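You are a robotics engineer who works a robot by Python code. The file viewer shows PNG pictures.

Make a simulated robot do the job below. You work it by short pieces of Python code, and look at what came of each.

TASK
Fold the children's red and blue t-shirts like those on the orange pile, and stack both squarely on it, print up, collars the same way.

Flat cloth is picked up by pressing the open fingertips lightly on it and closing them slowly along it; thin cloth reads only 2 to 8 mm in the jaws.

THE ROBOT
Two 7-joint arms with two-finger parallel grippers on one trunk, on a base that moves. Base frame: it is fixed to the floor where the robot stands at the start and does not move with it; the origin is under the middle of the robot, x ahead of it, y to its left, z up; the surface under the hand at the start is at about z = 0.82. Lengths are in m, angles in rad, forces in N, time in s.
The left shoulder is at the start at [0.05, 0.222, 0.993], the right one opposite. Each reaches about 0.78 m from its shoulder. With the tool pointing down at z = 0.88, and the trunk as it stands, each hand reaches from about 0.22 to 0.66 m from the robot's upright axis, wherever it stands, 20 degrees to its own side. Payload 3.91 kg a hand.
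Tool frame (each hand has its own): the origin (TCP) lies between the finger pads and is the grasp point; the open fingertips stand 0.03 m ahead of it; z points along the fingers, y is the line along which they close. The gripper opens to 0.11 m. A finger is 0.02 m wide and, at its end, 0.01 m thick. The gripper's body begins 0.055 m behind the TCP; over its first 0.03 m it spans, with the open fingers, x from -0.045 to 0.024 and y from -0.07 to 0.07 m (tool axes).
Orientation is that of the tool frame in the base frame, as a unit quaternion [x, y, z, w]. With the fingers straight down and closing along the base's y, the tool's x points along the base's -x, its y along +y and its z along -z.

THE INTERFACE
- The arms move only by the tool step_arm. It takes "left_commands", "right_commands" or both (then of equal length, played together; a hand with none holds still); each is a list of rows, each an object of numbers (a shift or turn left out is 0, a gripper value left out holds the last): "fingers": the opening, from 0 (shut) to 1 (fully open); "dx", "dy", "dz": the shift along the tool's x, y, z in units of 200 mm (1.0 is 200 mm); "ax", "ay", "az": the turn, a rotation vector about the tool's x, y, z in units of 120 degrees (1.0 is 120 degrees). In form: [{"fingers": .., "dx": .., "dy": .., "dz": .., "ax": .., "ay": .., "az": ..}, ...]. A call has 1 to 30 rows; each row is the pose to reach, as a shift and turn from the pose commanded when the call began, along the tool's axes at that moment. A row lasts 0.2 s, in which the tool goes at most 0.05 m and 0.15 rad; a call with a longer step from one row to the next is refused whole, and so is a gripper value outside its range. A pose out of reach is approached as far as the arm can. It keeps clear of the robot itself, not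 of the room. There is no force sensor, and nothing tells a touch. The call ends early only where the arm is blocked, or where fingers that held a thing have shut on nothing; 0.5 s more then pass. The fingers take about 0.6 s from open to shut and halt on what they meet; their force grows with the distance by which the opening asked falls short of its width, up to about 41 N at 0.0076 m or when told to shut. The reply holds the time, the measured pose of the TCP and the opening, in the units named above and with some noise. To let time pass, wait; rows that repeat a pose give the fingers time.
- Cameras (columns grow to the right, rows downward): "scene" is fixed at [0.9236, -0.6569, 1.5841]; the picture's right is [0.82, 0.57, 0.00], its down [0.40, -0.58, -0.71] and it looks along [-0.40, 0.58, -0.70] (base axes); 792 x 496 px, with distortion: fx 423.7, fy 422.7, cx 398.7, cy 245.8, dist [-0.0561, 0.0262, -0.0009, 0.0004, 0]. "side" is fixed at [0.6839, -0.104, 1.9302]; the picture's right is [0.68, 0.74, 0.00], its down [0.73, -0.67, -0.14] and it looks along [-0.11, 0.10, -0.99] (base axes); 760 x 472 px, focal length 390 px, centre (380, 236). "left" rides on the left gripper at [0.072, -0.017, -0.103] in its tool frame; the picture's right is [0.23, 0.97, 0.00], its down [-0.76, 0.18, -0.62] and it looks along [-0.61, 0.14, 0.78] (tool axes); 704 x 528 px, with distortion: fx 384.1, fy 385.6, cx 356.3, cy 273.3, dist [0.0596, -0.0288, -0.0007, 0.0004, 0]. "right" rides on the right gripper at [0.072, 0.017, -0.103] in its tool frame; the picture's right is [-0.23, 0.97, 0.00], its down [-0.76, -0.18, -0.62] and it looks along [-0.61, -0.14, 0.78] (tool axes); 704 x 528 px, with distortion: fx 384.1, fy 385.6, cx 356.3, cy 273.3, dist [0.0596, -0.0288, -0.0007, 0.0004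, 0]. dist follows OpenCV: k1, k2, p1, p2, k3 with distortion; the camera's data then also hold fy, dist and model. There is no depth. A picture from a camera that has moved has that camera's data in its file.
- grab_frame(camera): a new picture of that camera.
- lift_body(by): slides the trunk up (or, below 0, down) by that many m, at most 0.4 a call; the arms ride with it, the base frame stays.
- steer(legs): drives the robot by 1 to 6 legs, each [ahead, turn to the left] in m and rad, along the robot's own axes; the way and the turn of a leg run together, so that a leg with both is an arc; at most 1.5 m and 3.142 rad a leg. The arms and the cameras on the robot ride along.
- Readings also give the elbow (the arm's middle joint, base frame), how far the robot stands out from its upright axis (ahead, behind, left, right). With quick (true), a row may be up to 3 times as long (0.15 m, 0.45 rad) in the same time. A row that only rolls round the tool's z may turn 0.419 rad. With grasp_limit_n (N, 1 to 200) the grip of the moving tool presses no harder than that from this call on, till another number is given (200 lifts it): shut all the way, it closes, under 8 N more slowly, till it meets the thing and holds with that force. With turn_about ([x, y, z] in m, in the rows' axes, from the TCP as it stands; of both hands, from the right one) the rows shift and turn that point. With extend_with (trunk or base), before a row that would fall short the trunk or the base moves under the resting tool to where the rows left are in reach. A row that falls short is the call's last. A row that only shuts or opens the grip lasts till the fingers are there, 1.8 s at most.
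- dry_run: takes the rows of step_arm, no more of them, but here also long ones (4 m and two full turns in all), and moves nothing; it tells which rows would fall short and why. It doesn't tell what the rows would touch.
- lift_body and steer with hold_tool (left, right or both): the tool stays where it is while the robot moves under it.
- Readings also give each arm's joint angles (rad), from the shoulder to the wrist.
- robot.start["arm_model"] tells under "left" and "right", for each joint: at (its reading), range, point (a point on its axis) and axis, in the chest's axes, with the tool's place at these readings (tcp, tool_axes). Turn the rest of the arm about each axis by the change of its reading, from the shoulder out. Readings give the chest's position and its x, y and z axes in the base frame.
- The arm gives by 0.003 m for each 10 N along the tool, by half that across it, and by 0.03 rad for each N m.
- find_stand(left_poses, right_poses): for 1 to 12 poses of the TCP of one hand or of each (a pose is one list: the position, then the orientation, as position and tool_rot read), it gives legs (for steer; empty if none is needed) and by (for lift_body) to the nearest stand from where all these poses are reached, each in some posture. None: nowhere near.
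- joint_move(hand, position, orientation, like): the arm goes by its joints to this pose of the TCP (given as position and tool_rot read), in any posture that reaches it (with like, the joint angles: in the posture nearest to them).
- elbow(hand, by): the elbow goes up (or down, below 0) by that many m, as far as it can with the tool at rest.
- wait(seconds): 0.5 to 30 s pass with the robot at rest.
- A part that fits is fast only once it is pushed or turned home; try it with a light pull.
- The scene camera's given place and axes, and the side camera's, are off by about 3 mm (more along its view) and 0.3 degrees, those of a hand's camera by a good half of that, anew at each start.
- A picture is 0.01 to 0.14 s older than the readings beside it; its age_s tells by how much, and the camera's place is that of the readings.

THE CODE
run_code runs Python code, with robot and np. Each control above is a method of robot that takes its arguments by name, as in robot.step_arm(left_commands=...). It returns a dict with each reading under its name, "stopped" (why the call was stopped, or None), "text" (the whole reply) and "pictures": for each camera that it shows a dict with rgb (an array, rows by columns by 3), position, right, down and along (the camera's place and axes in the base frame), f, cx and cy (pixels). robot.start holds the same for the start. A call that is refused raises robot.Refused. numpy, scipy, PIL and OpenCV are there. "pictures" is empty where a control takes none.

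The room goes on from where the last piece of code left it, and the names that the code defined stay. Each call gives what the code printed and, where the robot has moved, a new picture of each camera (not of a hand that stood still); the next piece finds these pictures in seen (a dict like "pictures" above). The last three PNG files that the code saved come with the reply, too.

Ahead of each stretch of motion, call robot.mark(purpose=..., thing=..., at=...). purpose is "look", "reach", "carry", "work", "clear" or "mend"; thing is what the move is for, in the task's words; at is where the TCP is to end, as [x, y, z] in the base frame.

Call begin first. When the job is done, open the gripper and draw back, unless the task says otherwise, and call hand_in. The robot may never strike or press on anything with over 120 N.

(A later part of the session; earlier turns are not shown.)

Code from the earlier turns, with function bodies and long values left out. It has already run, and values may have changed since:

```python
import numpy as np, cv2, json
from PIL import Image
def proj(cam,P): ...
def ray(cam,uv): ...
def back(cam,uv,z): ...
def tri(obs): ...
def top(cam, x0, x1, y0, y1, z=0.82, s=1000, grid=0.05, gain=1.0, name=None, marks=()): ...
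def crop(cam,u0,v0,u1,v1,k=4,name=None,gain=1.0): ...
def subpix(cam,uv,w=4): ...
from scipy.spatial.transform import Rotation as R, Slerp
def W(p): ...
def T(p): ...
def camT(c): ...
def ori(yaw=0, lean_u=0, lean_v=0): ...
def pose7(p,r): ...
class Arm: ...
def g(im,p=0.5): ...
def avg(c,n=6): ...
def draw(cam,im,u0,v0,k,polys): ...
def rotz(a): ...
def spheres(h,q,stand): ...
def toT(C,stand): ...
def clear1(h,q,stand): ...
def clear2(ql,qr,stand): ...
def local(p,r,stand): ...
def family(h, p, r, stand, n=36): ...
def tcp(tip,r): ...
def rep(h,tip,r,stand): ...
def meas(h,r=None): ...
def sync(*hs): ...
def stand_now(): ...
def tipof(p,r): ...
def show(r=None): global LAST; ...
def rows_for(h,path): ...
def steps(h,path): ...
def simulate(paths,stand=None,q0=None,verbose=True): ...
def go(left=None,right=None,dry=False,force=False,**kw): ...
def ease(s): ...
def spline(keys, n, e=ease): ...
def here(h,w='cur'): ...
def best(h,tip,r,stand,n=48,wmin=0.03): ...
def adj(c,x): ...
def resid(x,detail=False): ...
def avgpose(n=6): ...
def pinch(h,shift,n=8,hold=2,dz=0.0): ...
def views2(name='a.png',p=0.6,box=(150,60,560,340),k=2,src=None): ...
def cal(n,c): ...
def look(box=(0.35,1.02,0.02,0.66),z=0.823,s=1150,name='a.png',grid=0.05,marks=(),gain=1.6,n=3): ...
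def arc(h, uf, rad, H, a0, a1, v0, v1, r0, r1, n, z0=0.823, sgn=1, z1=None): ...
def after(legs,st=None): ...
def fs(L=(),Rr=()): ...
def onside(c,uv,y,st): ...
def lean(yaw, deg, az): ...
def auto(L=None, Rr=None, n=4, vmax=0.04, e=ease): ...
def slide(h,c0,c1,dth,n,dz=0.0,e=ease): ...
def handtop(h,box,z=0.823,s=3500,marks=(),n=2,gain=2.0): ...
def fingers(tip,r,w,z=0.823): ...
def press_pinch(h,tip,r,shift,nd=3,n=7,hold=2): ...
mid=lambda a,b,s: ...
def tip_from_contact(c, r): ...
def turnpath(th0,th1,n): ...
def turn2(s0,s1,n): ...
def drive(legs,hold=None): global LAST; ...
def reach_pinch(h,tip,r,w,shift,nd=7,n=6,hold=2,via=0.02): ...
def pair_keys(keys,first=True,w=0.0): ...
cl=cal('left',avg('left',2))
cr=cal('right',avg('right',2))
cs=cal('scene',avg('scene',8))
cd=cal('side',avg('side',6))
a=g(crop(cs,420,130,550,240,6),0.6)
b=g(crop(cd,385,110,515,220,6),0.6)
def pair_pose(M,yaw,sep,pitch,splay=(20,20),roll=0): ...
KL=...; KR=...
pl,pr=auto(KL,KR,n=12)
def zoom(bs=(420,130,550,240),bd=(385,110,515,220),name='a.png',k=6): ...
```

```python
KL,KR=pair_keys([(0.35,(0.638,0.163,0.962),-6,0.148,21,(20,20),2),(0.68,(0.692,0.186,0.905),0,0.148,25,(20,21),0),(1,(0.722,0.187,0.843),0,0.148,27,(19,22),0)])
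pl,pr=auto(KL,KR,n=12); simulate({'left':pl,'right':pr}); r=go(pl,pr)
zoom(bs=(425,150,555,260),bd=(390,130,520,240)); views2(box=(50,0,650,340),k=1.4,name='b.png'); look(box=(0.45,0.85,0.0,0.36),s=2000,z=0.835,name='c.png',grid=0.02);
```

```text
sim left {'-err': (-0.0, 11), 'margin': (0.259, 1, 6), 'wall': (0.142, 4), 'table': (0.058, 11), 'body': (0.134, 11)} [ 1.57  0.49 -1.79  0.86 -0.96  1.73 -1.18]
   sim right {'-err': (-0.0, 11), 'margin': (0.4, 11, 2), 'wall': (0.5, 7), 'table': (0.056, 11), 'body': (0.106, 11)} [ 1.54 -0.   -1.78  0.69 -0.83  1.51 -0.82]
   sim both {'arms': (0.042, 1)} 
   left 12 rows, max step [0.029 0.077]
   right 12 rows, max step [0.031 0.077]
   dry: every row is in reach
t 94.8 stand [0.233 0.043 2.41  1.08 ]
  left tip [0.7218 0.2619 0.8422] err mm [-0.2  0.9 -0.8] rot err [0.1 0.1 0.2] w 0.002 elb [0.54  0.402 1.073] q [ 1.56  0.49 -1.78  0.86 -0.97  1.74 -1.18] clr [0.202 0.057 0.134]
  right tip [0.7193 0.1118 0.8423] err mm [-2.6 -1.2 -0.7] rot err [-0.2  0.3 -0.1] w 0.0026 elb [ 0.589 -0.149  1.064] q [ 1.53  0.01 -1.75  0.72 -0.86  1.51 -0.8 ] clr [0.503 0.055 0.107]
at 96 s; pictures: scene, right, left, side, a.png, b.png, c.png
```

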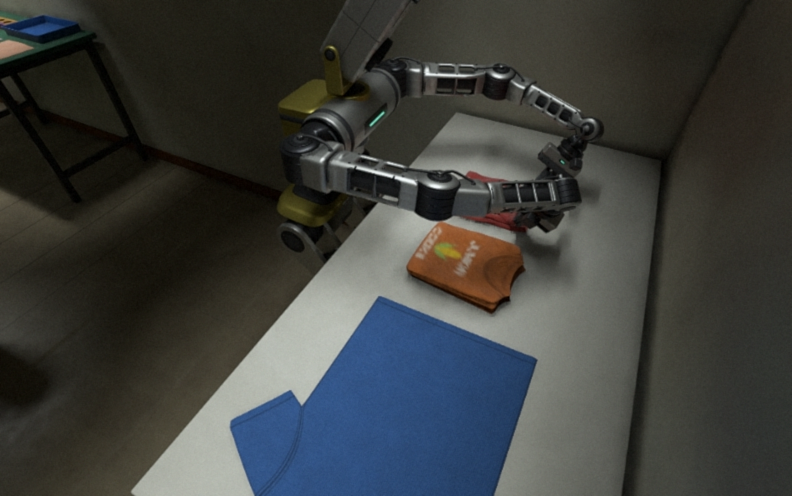

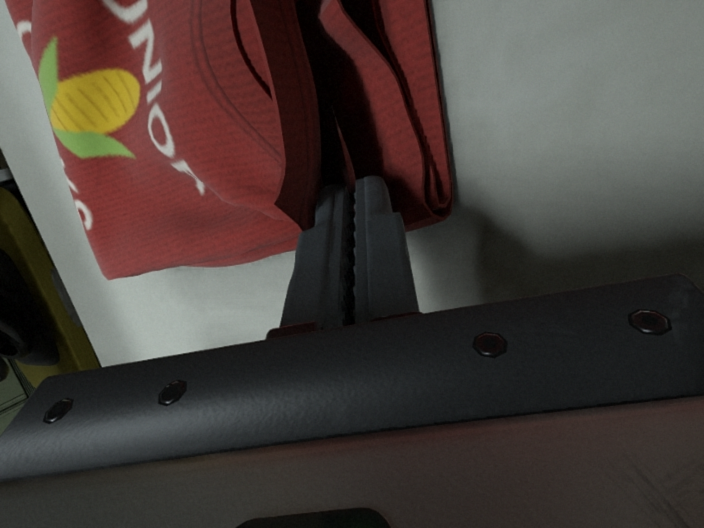

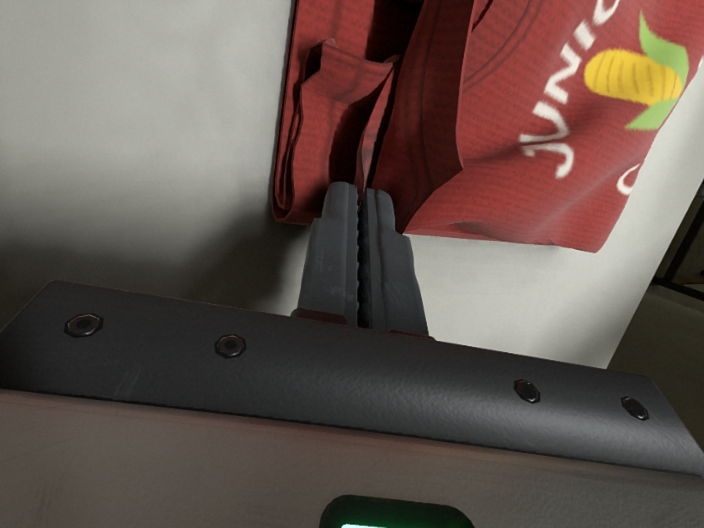

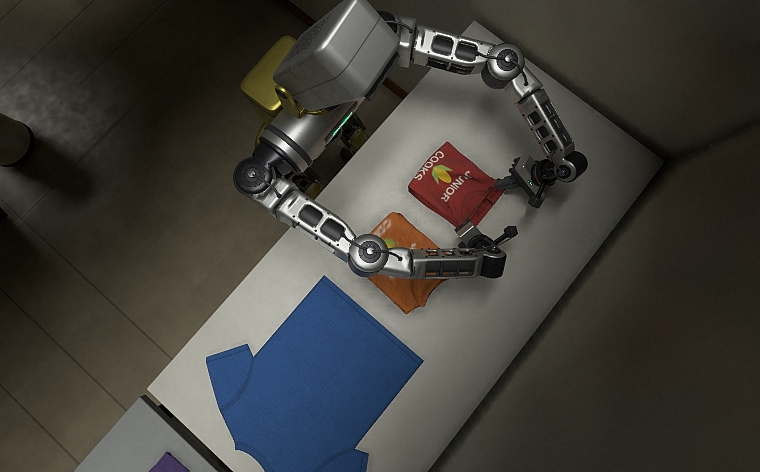

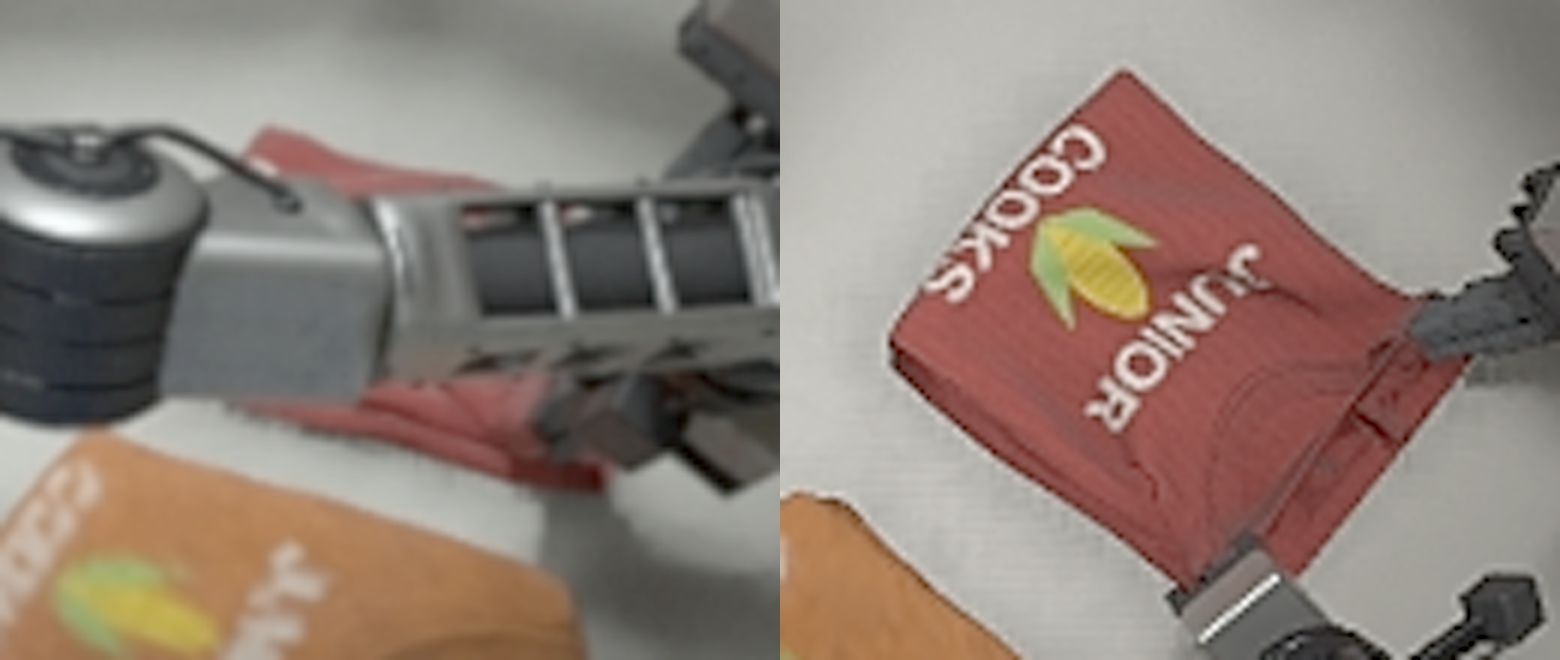

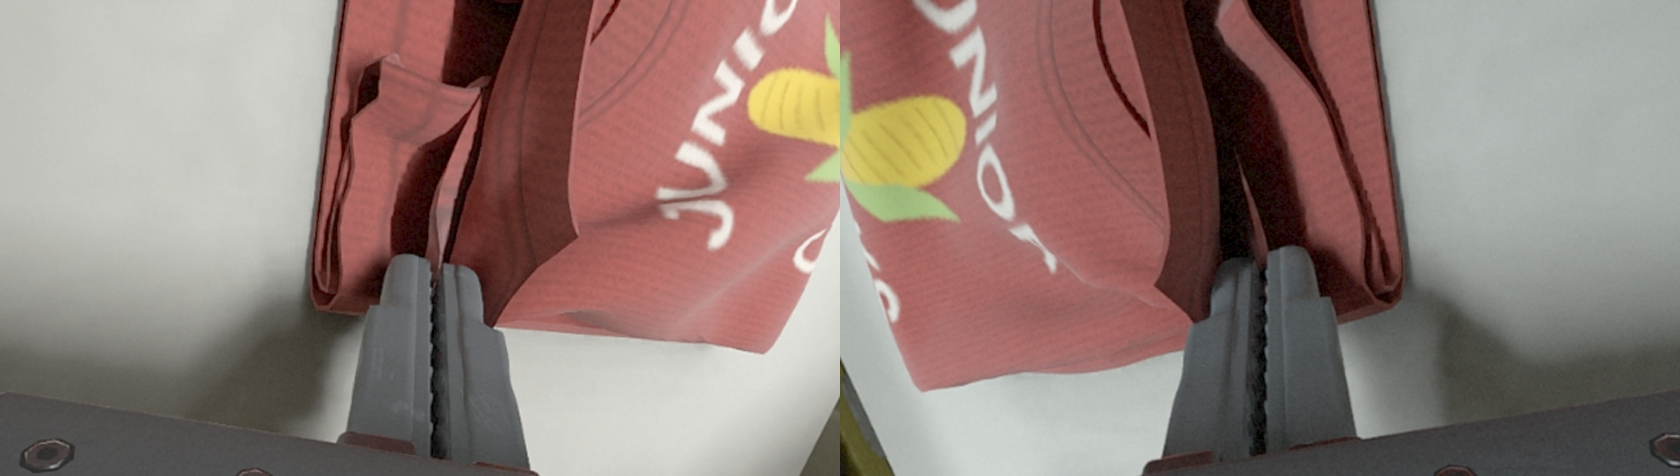

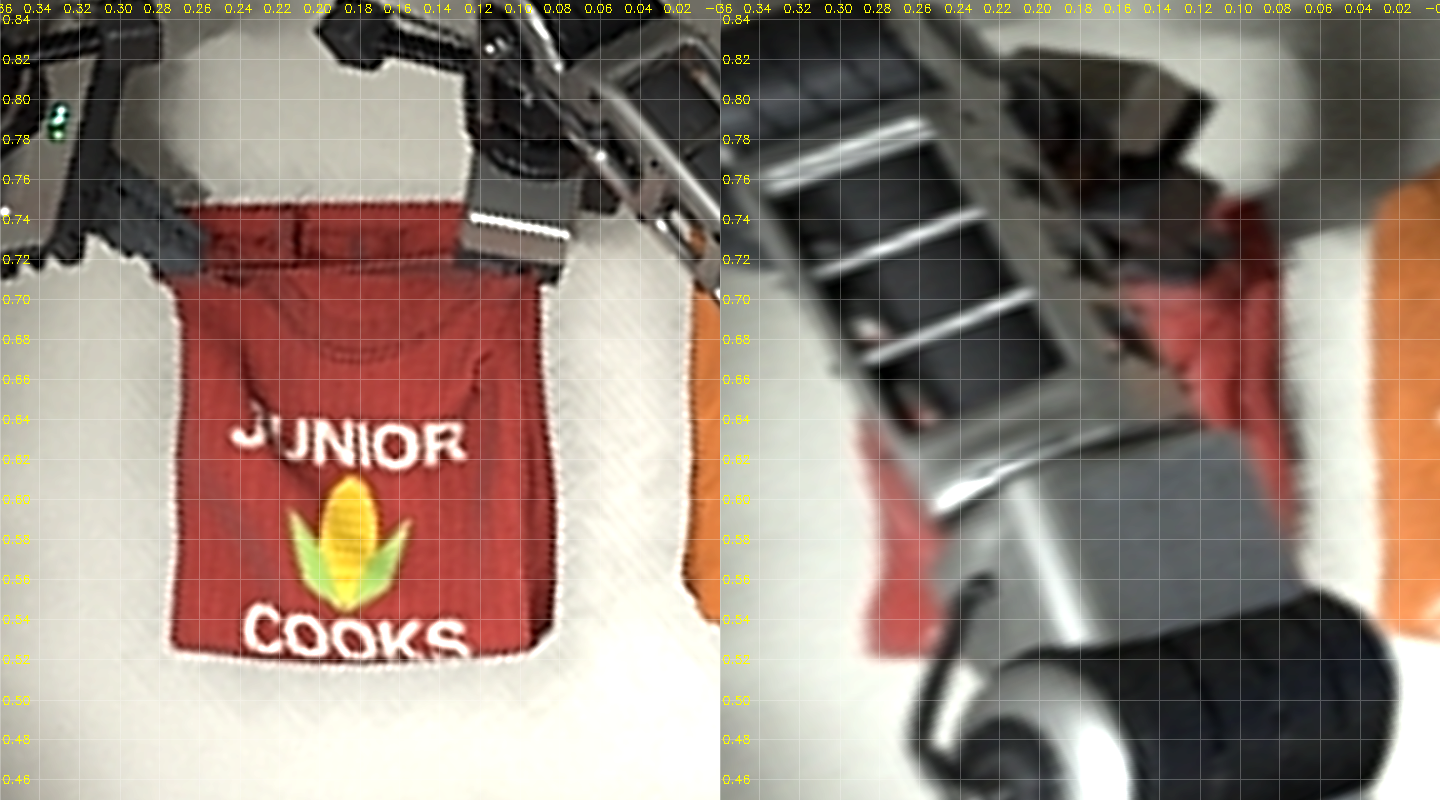

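```python
robot.mark(purpose='clear',thing='red t-shirt, shoulders',at=W((0.78,0.187,0.90)).tolist())
def with_w(path,ws): return [(p,r,w) for (p,r,_),w in zip(path,ws)]
KL,KR=pair_keys([(0.2,(0.731,0.187,0.843),0,0.150,25,(19,22),0),(0.45,(0.741,0.187,0.843),0,0.152,22,(19,23),0),(0.8,(0.772,0.187,0.846),0,0.156,12,(19,25),0),(1,(0.778,0.187,0.875),0,0.16,8,(19,25),0)])
n=10; ws=[0,0,0.013,0.013,0.017,0.017,0.021,0.021,0.025,0.025]
pl=with_w(spline(KL,n,e=lambda s:s),ws); pr=with_w(spline(KR,n,e=lambda s:s),ws)
r=go(pl,pr)
views2(box=(0,0,704,340),k=1.3,name='b.png'); look(box=(0.45,0.85,0.0,0.36),s=2000,z=0.835,name='c.png',grid=0.02);
```

```text
left 10 rows, max step [0.019 0.05 ]
   right 10 rows, max step [0.019 0.051]
   dry: every row is in reach
t 98.0 stand [0.233 0.043 2.41  1.079]
  left tip [0.7778 0.2681 0.8746] err mm [-0.1  1.  -0.4] rot err [0.2 0.2 0.2] w 0.025 elb [0.53  0.419 1.097] q [ 1.65  0.56 -1.74  0.96 -1.09  1.53 -1.22] clr [0.185 0.114 0.137]
  right tip [0.7766 0.106  0.874 ] err mm [-1.1 -0.7 -0.9] rot err [-0.5  0.6 -0. ] w 0.0245 elb [ 0.59  -0.175  1.099] q [ 1.65  0.1  -1.79  0.87 -0.96  1.27 -0.83] clr [0.516 0.109 0.112]
at 98 s; pictures: scene, right, left, side, b.png, c.png
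```

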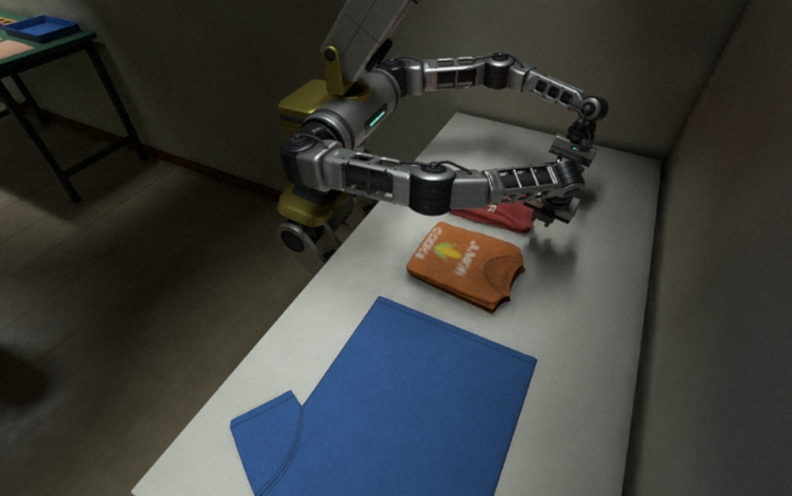

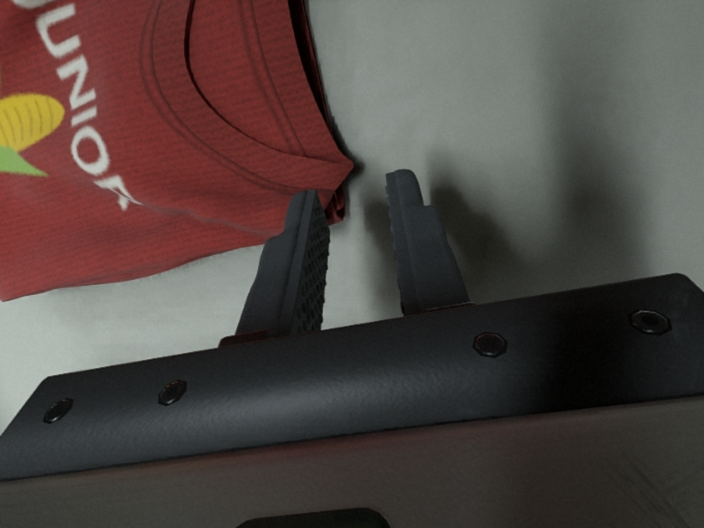

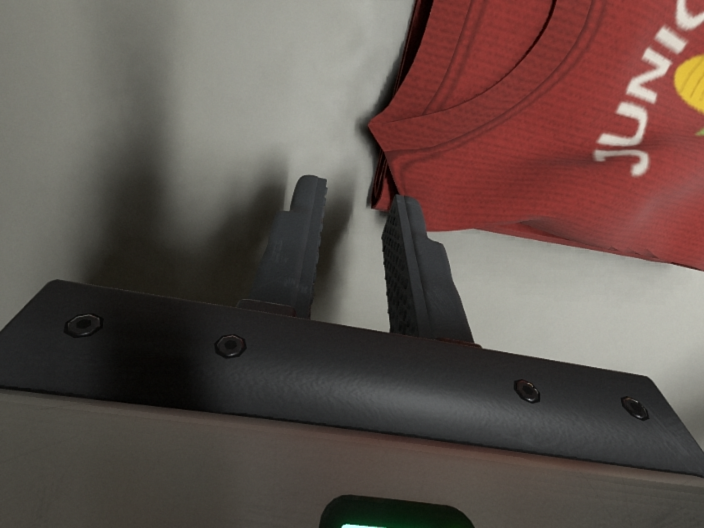

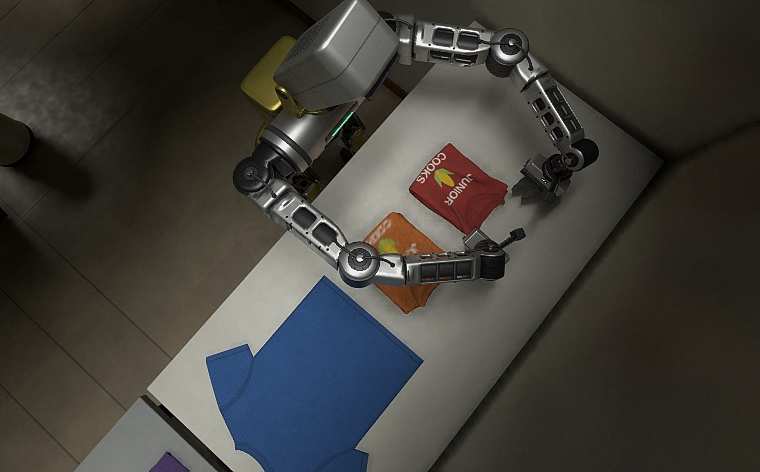

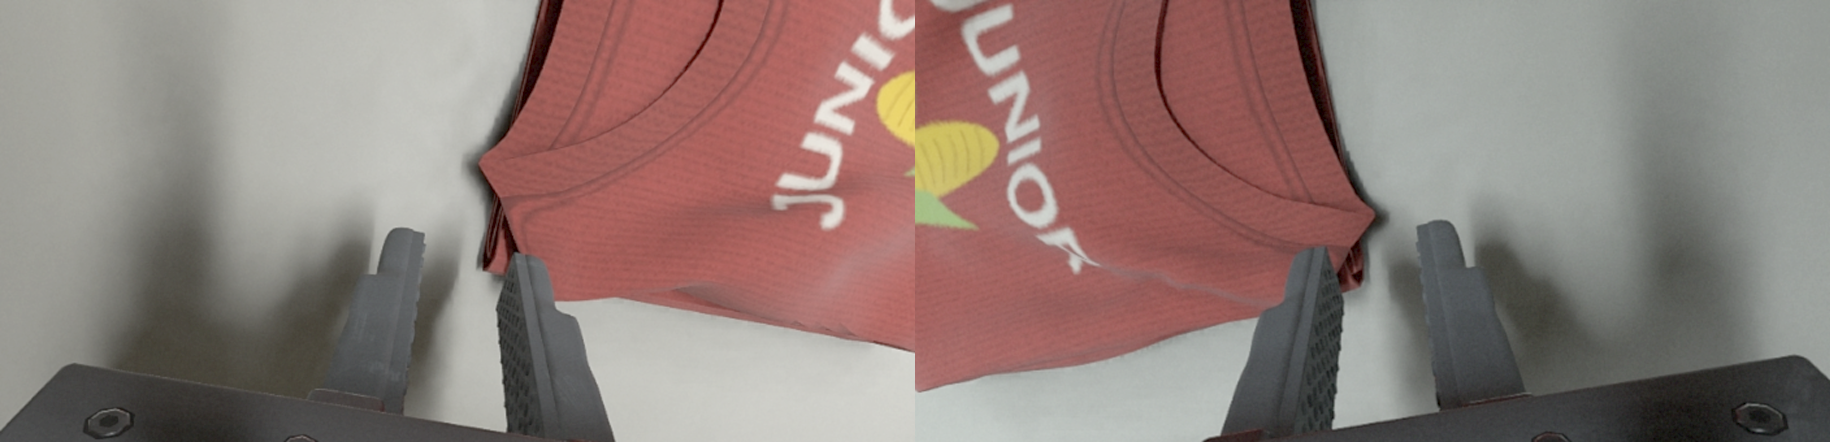

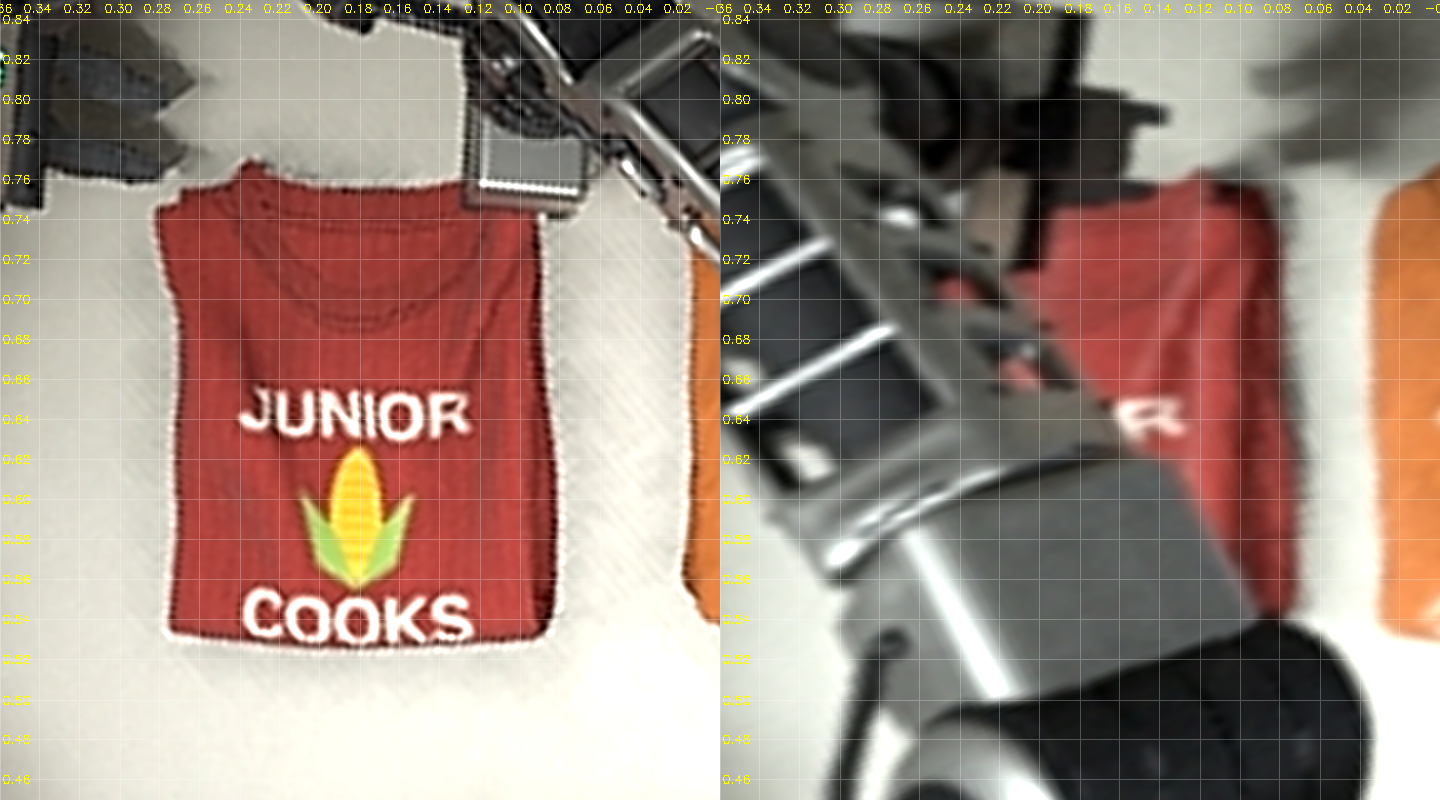

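```python
def keypath(keys,n):
    KL,KR=pair_keys(keys,first=False); return spline(KL,n,e=lambda s:s),spline(KR,n,e=lambda s:s)
vP=-0.085
keys=[(0,(0.77,0.187,0.875),0,0.16,8,(19,25)),(0.15,(0.54,0.181,0.826),0,0.142,-8),(0.2,(0.552,0.181,0.826),0,0.142,-18),(0.35,(0.62,0.18,1.0),0,0.142,-12),(0.45,(0.70,0.12,1.09),0,0.142,-12),(0.6,(0.79,vP,1.085),0,0.142,-25),(0.8,(0.66,vP,0.97),0,0.142,-32),(1,(0.56,vP,0.872),0,0.142,-45)]
pl,pr=keypath(keys,60)
for st in [(0.19,0.041,2.4,1.08),(0.16,0.04,2.4,1.08),(0.16,0.04,-6,1.08),(0.16,0.04,2.4,1.15),(0.16,0.04,-6,1.15)]:
    print(st); simulate({'left':pl,'right':pr},st)
```

```text
(0.19, 0.041, 2.4, 1.08)
   sim left {'-err': (-0.0, 59), 'margin': (0.194, 11, 4), 'wall': (0.053, 11), 'table': (0.053, 11), 'body': (0.063, 59)} [ 1.87  0.11 -2.02  2.28 -2.51  1.26  0.74]
   sim right {'-err': (-0.04, 59), 'margin': (0.03, 59, 4), 'wall': (0.5, 16), 'table': (0.046, 59), 'body': (0.115, 0)} [ 1.88  1.56 -2.22  2.48 -2.39  0.66 -0.44]
   sim both {'arms': (0.037, 8)} 
(0.16, 0.04, 2.4, 1.08)
   sim left {'-err': (-0.0, 59), 'margin': (0.269, 34, 2), 'wall': (0.061, 11), 'table': (0.053, 11), 'body': (0.092, 59)} [ 1.86  0.15 -2.04  2.2  -2.51  1.17  0.66]
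   sim right {'-err': (-0.015, 59), 'margin': (0.03, 59, 4), 'wall': (0.5, 16), 'table': (0.052, 59), 'body': (0.108, 0)} [ 1.88  1.48 -2.2   2.48 -2.46  0.71 -0.3 ]
   sim both {'arms': (0.037, 8)} 
(0.16, 0.04, -6, 1.08)
   sim left {'-err': (-0.0, 59), 'margin': (0.195, 11, 4), 'wall': (0.059, 11), 'table': (0.053, 11), 'body': (0.087, 59)} [ 1.78  0.32 -2.    2.31 -2.54  1.33  0.65]
   sim right {'-err': (-0.007, 0), 'margin': (0.03, 0, 2), 'wall': (0.5, 16), 'table': (0.053, 11), 'body': (0.081, 0)} [ 1.71  1.24 -2.01  2.44 -2.49  0.74 -0.22]
   sim both {'arms': (0.037, 8)} 
(0.16, 0.04, 2.4, 1.15)
   sim left {'-err': (-0.0, 59), 'margin': (0.122, 59, 5), 'wall': (0.068, 11), 'table': (0.053, 11), 'body': (0.105, 35)} [ 1.62  0.14 -2.11  2.12 -2.74  1.21  0.66]
   sim right {'-err': (-0.0, 59), 'margin': (0.03, 59, 5), 'wall': (0.5, 16), 'table': (0.053, 11), 'body': (0.106, 0)} [ 0.58  1.42 -1.16  2.43 -2.83  0.72 -0.21]
   sim both {'arms': (0.037, 8)} 
(0.16, 0.04, -6, 1.15)
   sim left {'-err': (-0.0, 59), 'margin': (0.07, 59, 5), 'wall': (0.065, 11), 'table': (0.053, 11), 'body': (0.118, 59)} [ 1.54  0.32 -2.07  2.22 -2.79  1.35  0.64]
   sim right {'-err': (-0.031, 0), 'margin': (0.03, 59, 5), 'wall': (0.5, 16), 'table': (0.053, 11), 'body': (0.084, 0)} [ 1.44  1.18 -2.    2.34 -2.83  0.67 -0.06]
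   sim both {'arms': (0.037, 8)}
at 98 s; pictures: none, as the robot has not moved
```

```python
robot.mark(purpose='reach',thing='folded red t-shirt, fold edge',at=W((0.54,0.181,0.856)).tolist())
r=drive([(-0.07,0)])
KL,KR=pair_keys([(0.55,(0.60,0.182,0.885),0,0.148,-3,(20,21)),(1,(0.541,0.181,0.862),0,0.142,-8)])
KL=[(s,p,r_,w) for (s,p,r_,_),w in zip(KL,(0.025,0.032,0.036))]; KR=[(s,p,r_,w) for (s,p,r_,_),w in zip(KR,(0.025,0.032,0.036))]
pl,pr=auto(KL,KR,n=7); r=go(pl,pr)
P=pair_pose((0.541,0.181,0.826),0,0.142,-8)
Image.fromarray(np.hstack([handtop('left',(0.48,0.64,0.15,0.33),z=0.832,s=4000,marks=fingers(*P['left'],0.036)),handtop('right',(0.48,0.64,0.04,0.22),z=0.832,s=4000,marks=fingers(*P['right'],0.036))])).save('a.png')
zoom(bs=(425,150,555,260),bd=(390,130,520,240),name='b.png')
```

```text
t 99.3 stand [0.164 0.041 2.41  1.079]
  left tip [0.7085 0.2653 0.8749] err mm [0. 0. 0.] rot err [0.1 0.2 0.1] w 0.025 elb [0.461 0.415 1.097] q [ 1.65  0.56 -1.74  0.95 -1.09  1.53 -1.22] clr [0.188 0.114 0.137]
  right tip [0.7068 0.1031 0.8745] err mm [0. 0. 0.] rot err [-0.2  0.4  0. ] w 0.0245 elb [ 0.52  -0.179  1.099] q [ 1.65  0.11 -1.79  0.88 -0.96  1.27 -0.83] clr [0.519 0.109 0.113]
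   left 7 rows, max step [0.034 0.059]
   right 7 rows, max step [0.034 0.063]
   dry: every row is in reach
t 102.0 stand [0.164 0.041 2.41  1.079]
  left tip [0.541  0.2515 0.8623] err mm [ 0.1 -0.7  0.4] rot err [0.3 0.2 0.3] w 0.035 elb [0.321 0.538 1.096] q [ 1.74  1.19 -1.81  2.14 -1.44  1.12 -0.72] clr [0.065 0.101 0.159]
  right tip [0.5416 0.1099 0.8629] err mm [0.8 0.1 1. ] rot err [-0.4  0.5 -0.2] w 0.0366 elb [ 0.496 -0.225  1.19 ] q [ 1.99  0.25 -2.03  1.95 -1.47  0.78  0.09] clr [0.498 0.102 0.121]
at 102 s; pictures: scene, right, left, side, a.png, b.png
```

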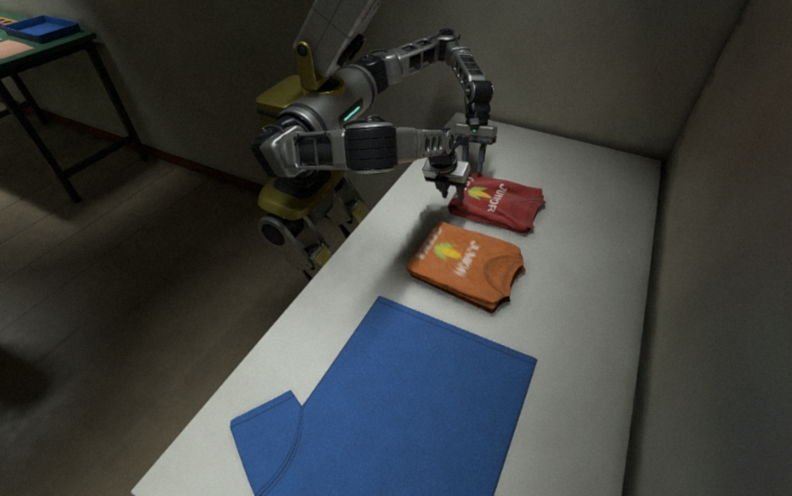

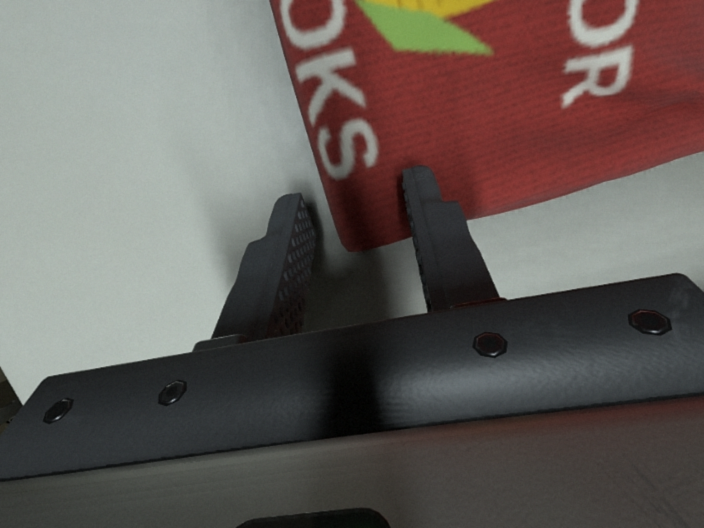

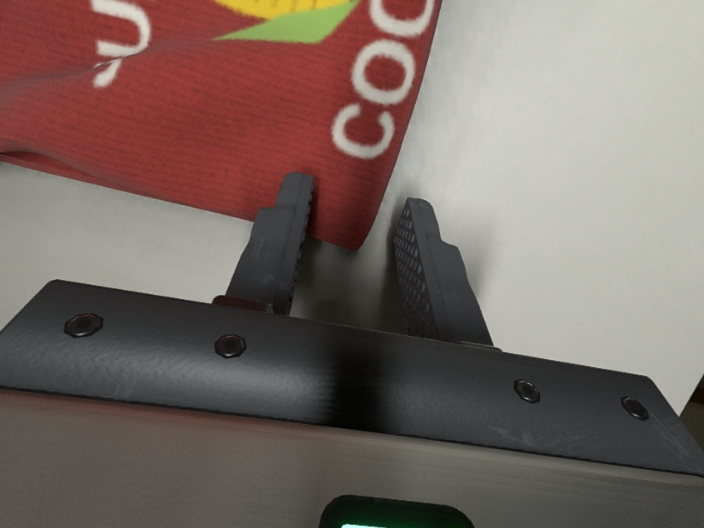

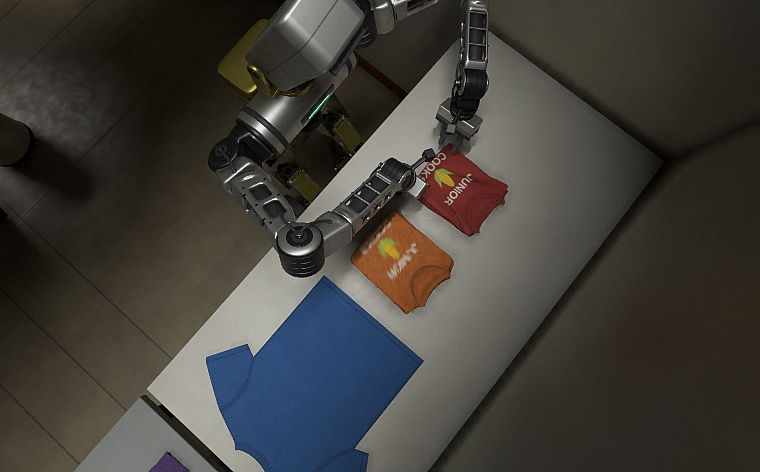

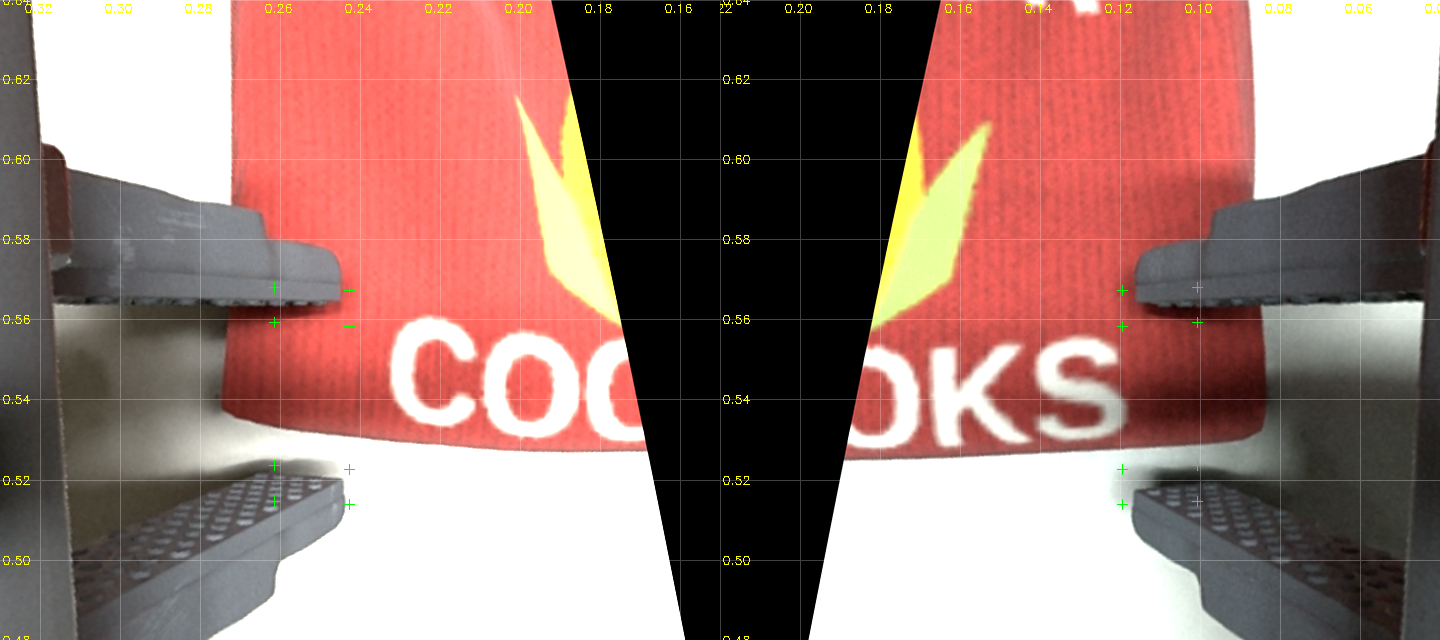

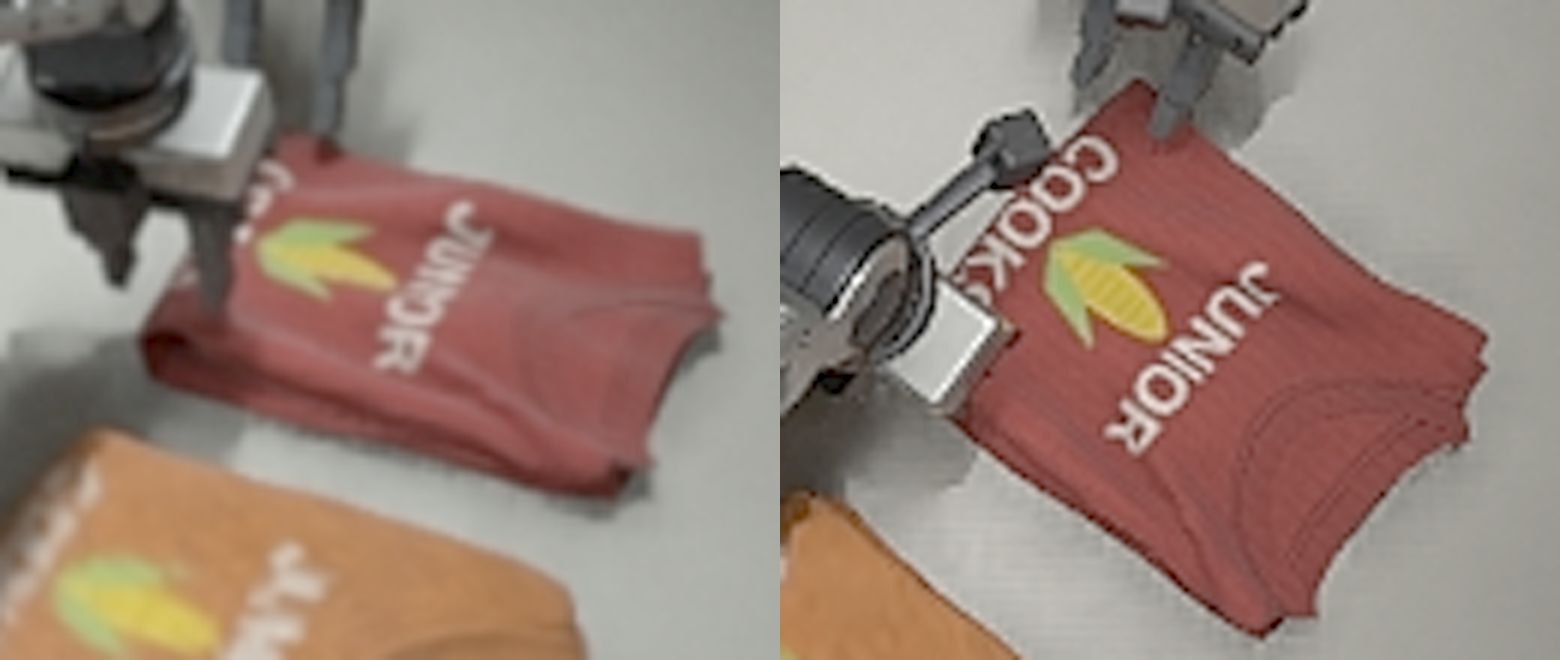

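```python
def edge_pinch(inner,vc,sep,yaw=0,w0=0.036,zlow=0.8208,p0=-8,p1=-16,nd=4,n=8,hold=2,dui=(0,0),splay=(20,20)):
    # inner: place (along the heading) of the inner finger's face, which stays; the outer finger sweeps along the table
    out={'left':[],'right':[]}; Q=R.from_euler('z',yaw,degrees=True)
    def pose(w,p):
        wa=max(w,0.009); z=zlow+0.0034+(wa/2+0.004)*np.sin(np.radians(-p))
        M=np.array([inner,vc,z])-Q.apply([wa/2*np.cos(np.radians(p)),0,0]); P=pair_pose(M,yaw,sep,p,splay)
        return {h:(P[h][0]+Q.apply([d,0,0]),P[h][1]) for h,d in zip(('left','right'),dui)}
    P=pose(w0,p0)
    for h in out: out[h]=spline([here(h),(1,*P[h],w0)],nd); out[h].append(out[h][-1])
    for i in range(1,n+1):
        w=w0*(1-i/n); P=pose(w,p0+(p1-p0)*min(1,i/(n*0.75)))
        for h in out: out[h].append((tcp(*P[h]),P[h][1],w))
    return [out[h]+[out[h][-1]]*hold for h in('left','right')]
pl,pr=edge_pinch(0.560,0.180,0.142,dui=(0.002,-0.002))
r=go(pl,pr); views2(name='b.png'); zoom(bs=(425,150,555,260),bd=(390,130,520,240),name='a.png')
```

```text
left 15 rows, max step [0.01  0.023]
   right 15 rows, max step [0.01  0.023]
   dry: every row is in reach
t 110.5 stand [0.163 0.04  2.41  1.08 ]
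  left tip [0.5572 0.2505 0.8288] err mm [-0.4 -0.5  2.3] rot err [-0.1 -0.  -0. ] w 0.0075 elb [0.316 0.541 1.082] q [ 1.64  1.21 -1.84  2.17 -1.67  0.94 -0.69] clr [0.063 0.058 0.159]
  right tip [0.5532 0.1094 0.8295] err mm [-0.4  0.3  3. ] rot err [0.1 0.2 0.2] w 0.007 elb [ 0.501 -0.21   1.183] q [ 1.96  0.2  -2.14  1.99 -1.83  0.7   0.35] clr [0.501 0.059 0.119]
at 111 s; pictures: scene, right, left, side, b.png, a.png
```

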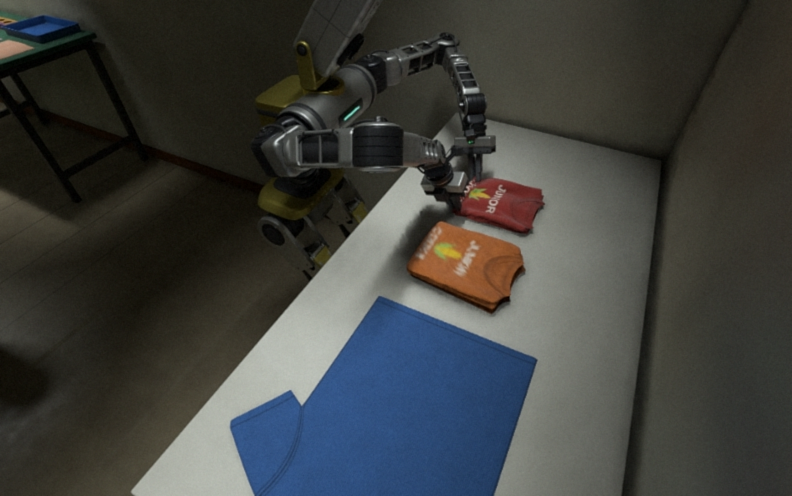

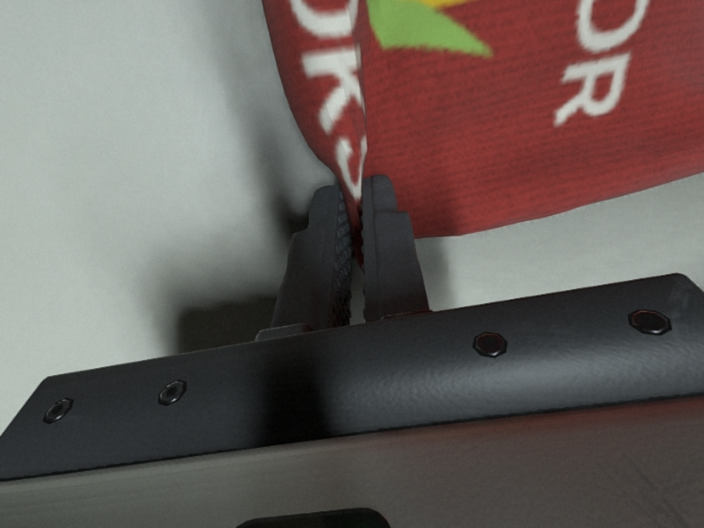

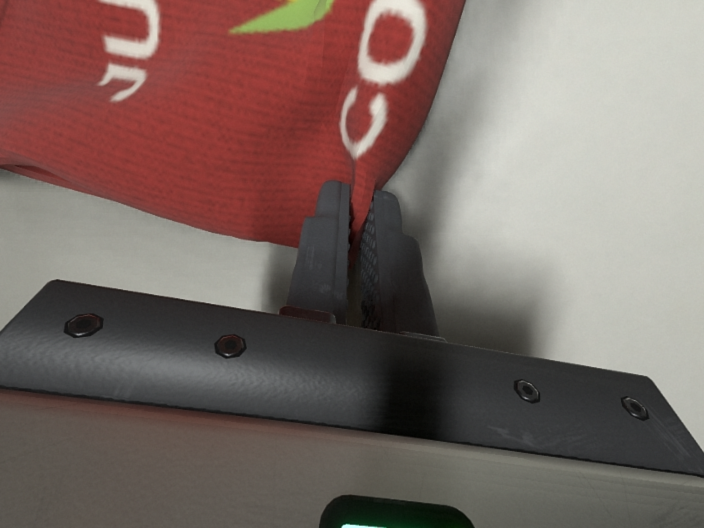

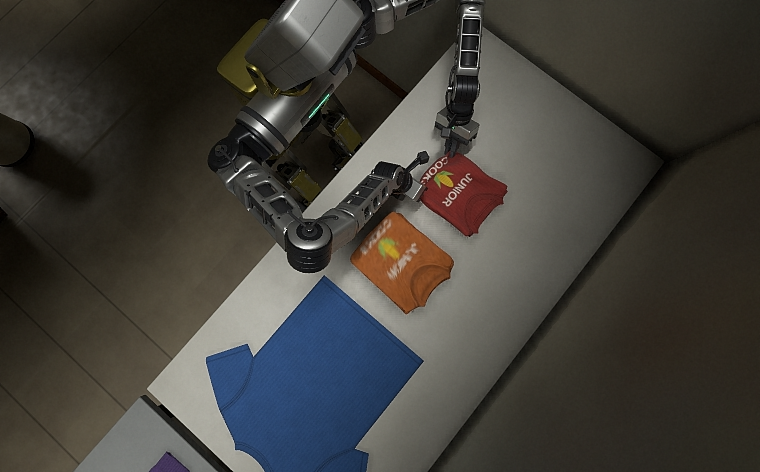

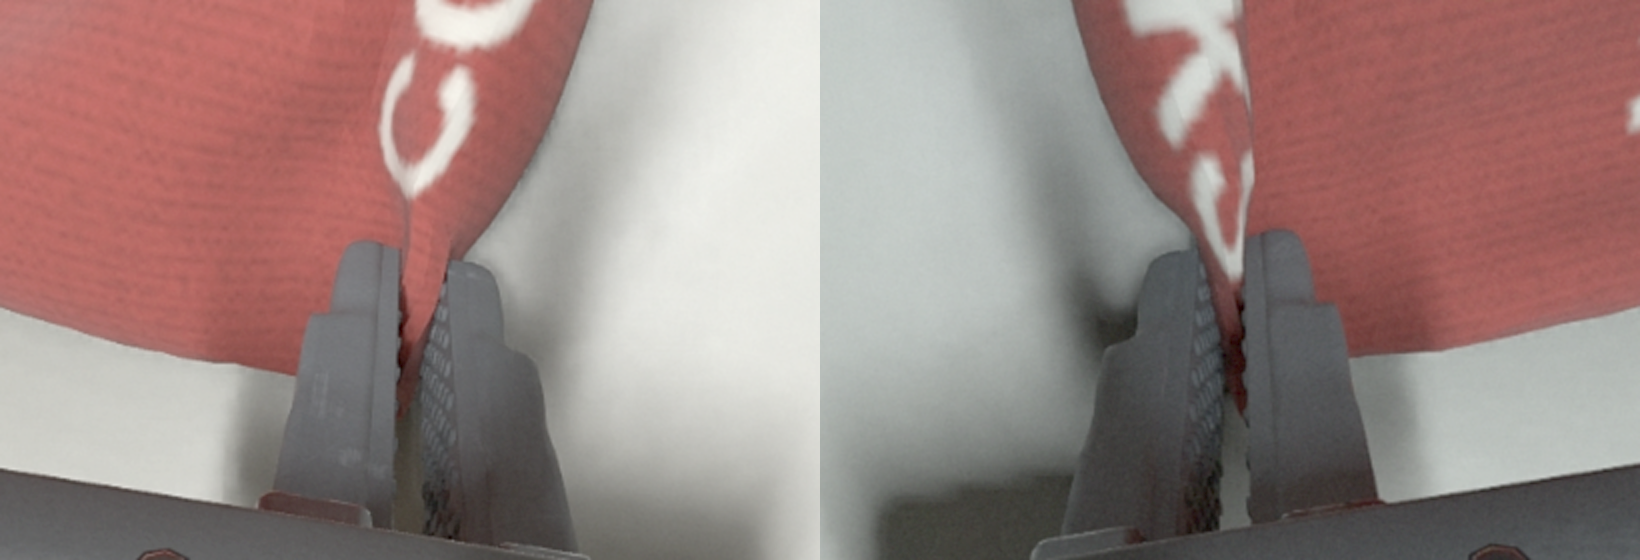

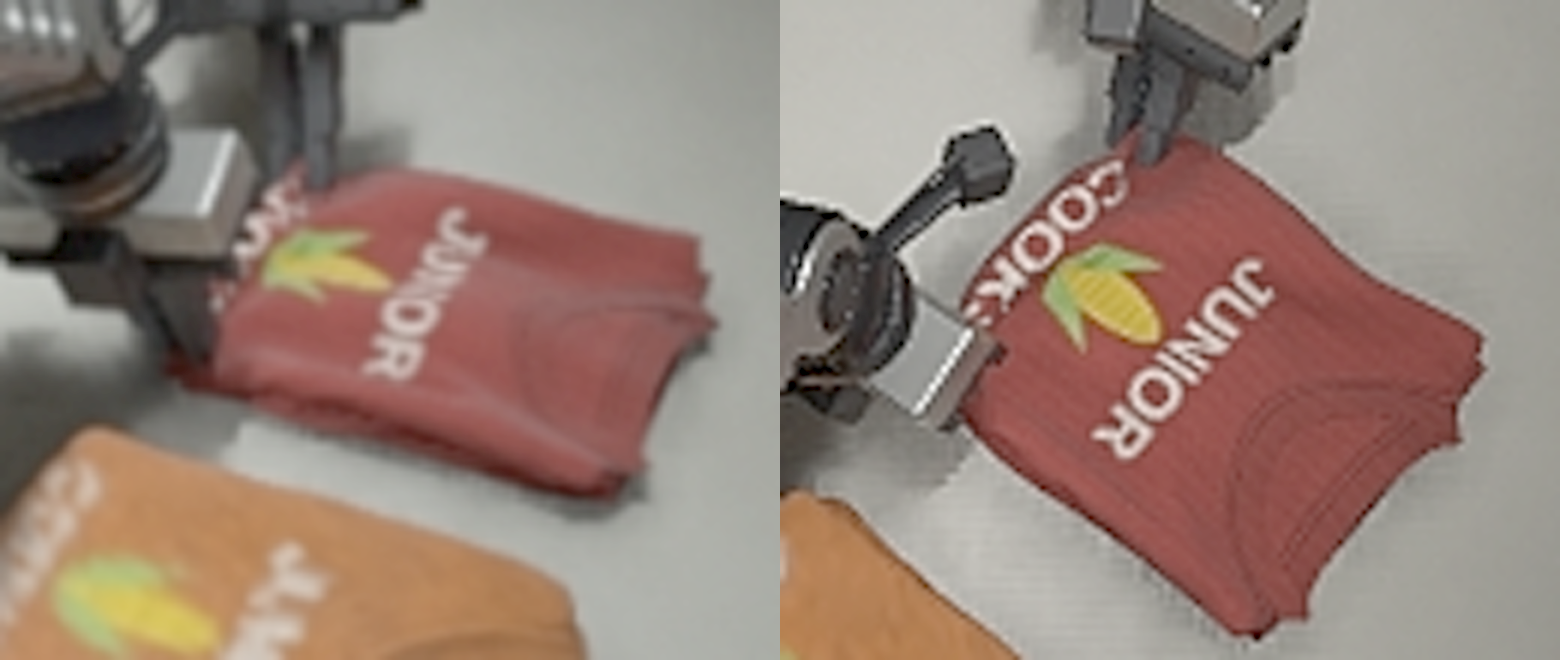

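```python
robot.mark(purpose='carry',thing='folded red t-shirt, onto the orange pile',at=W((0.555,-0.085,0.895)).tolist())
KL,KR=pair_keys([(0.25,(0.575,0.18,0.895),0,0.146,-20),(0.65,(0.66,0.178,1.005),0,0.148,-18),(1,(0.725,0.165,1.095),0,0.148,-16)])
pl,pr=auto(KL,KR,n=12); simulate({'left':pl,'right':pr}); r=go(pl,pr); views2(box=(0,0,704,340),k=1.3,name='b.png'); zoom(bs=(490,90,620,260),bd=(420,110,550,280),name='a.png',k=5)
```

```text
sim left {'-err': (-0.0, 11), 'margin': (0.322, 1, 4), 'wall': (0.061, 1), 'table': (0.069, 0), 'body': (0.14, 11)} [ 2.01  0.62 -1.58  1.14 -1.17  1.52 -1.07]
   sim right {'-err': (-0.0, 11), 'margin': (0.439, 0, 3), 'wall': (0.501, 0), 'table': (0.069, 0), 'body': (0.115, 11)} [ 2.12  0.15 -1.78  1.01 -1.03  1.31 -0.72]
   sim both {'arms': (0.038, 0)} 
   left 12 rows, max step [0.038 0.023]
   right 12 rows, max step [0.038 0.023]
   dry: every row is in reach
t 113.3 stand [0.164 0.04  2.41  1.079]
  left tip [0.7255 0.2379 1.0949] err mm [ 0.6 -1.2  0. ] rot err [0.3 0.2 0.1] w 0.0071 elb [0.429 0.43  1.184] q [ 2.    0.61 -1.56  1.14 -1.19  1.54 -1.06] clr [0.175 0.259 0.139]
  right tip [0.7275 0.0917 1.094 ] err mm [ 2.7  0.8 -0.9] rot err [-0.4  0.4  0.1] w 0.0068 elb [ 0.483 -0.189  1.225] q [ 2.1   0.14 -1.75  0.98 -1.06  1.34 -0.73] clr [0.517 0.25  0.114]
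at 114 s; pictures: scene, right, left, side, b.png, a.png
```

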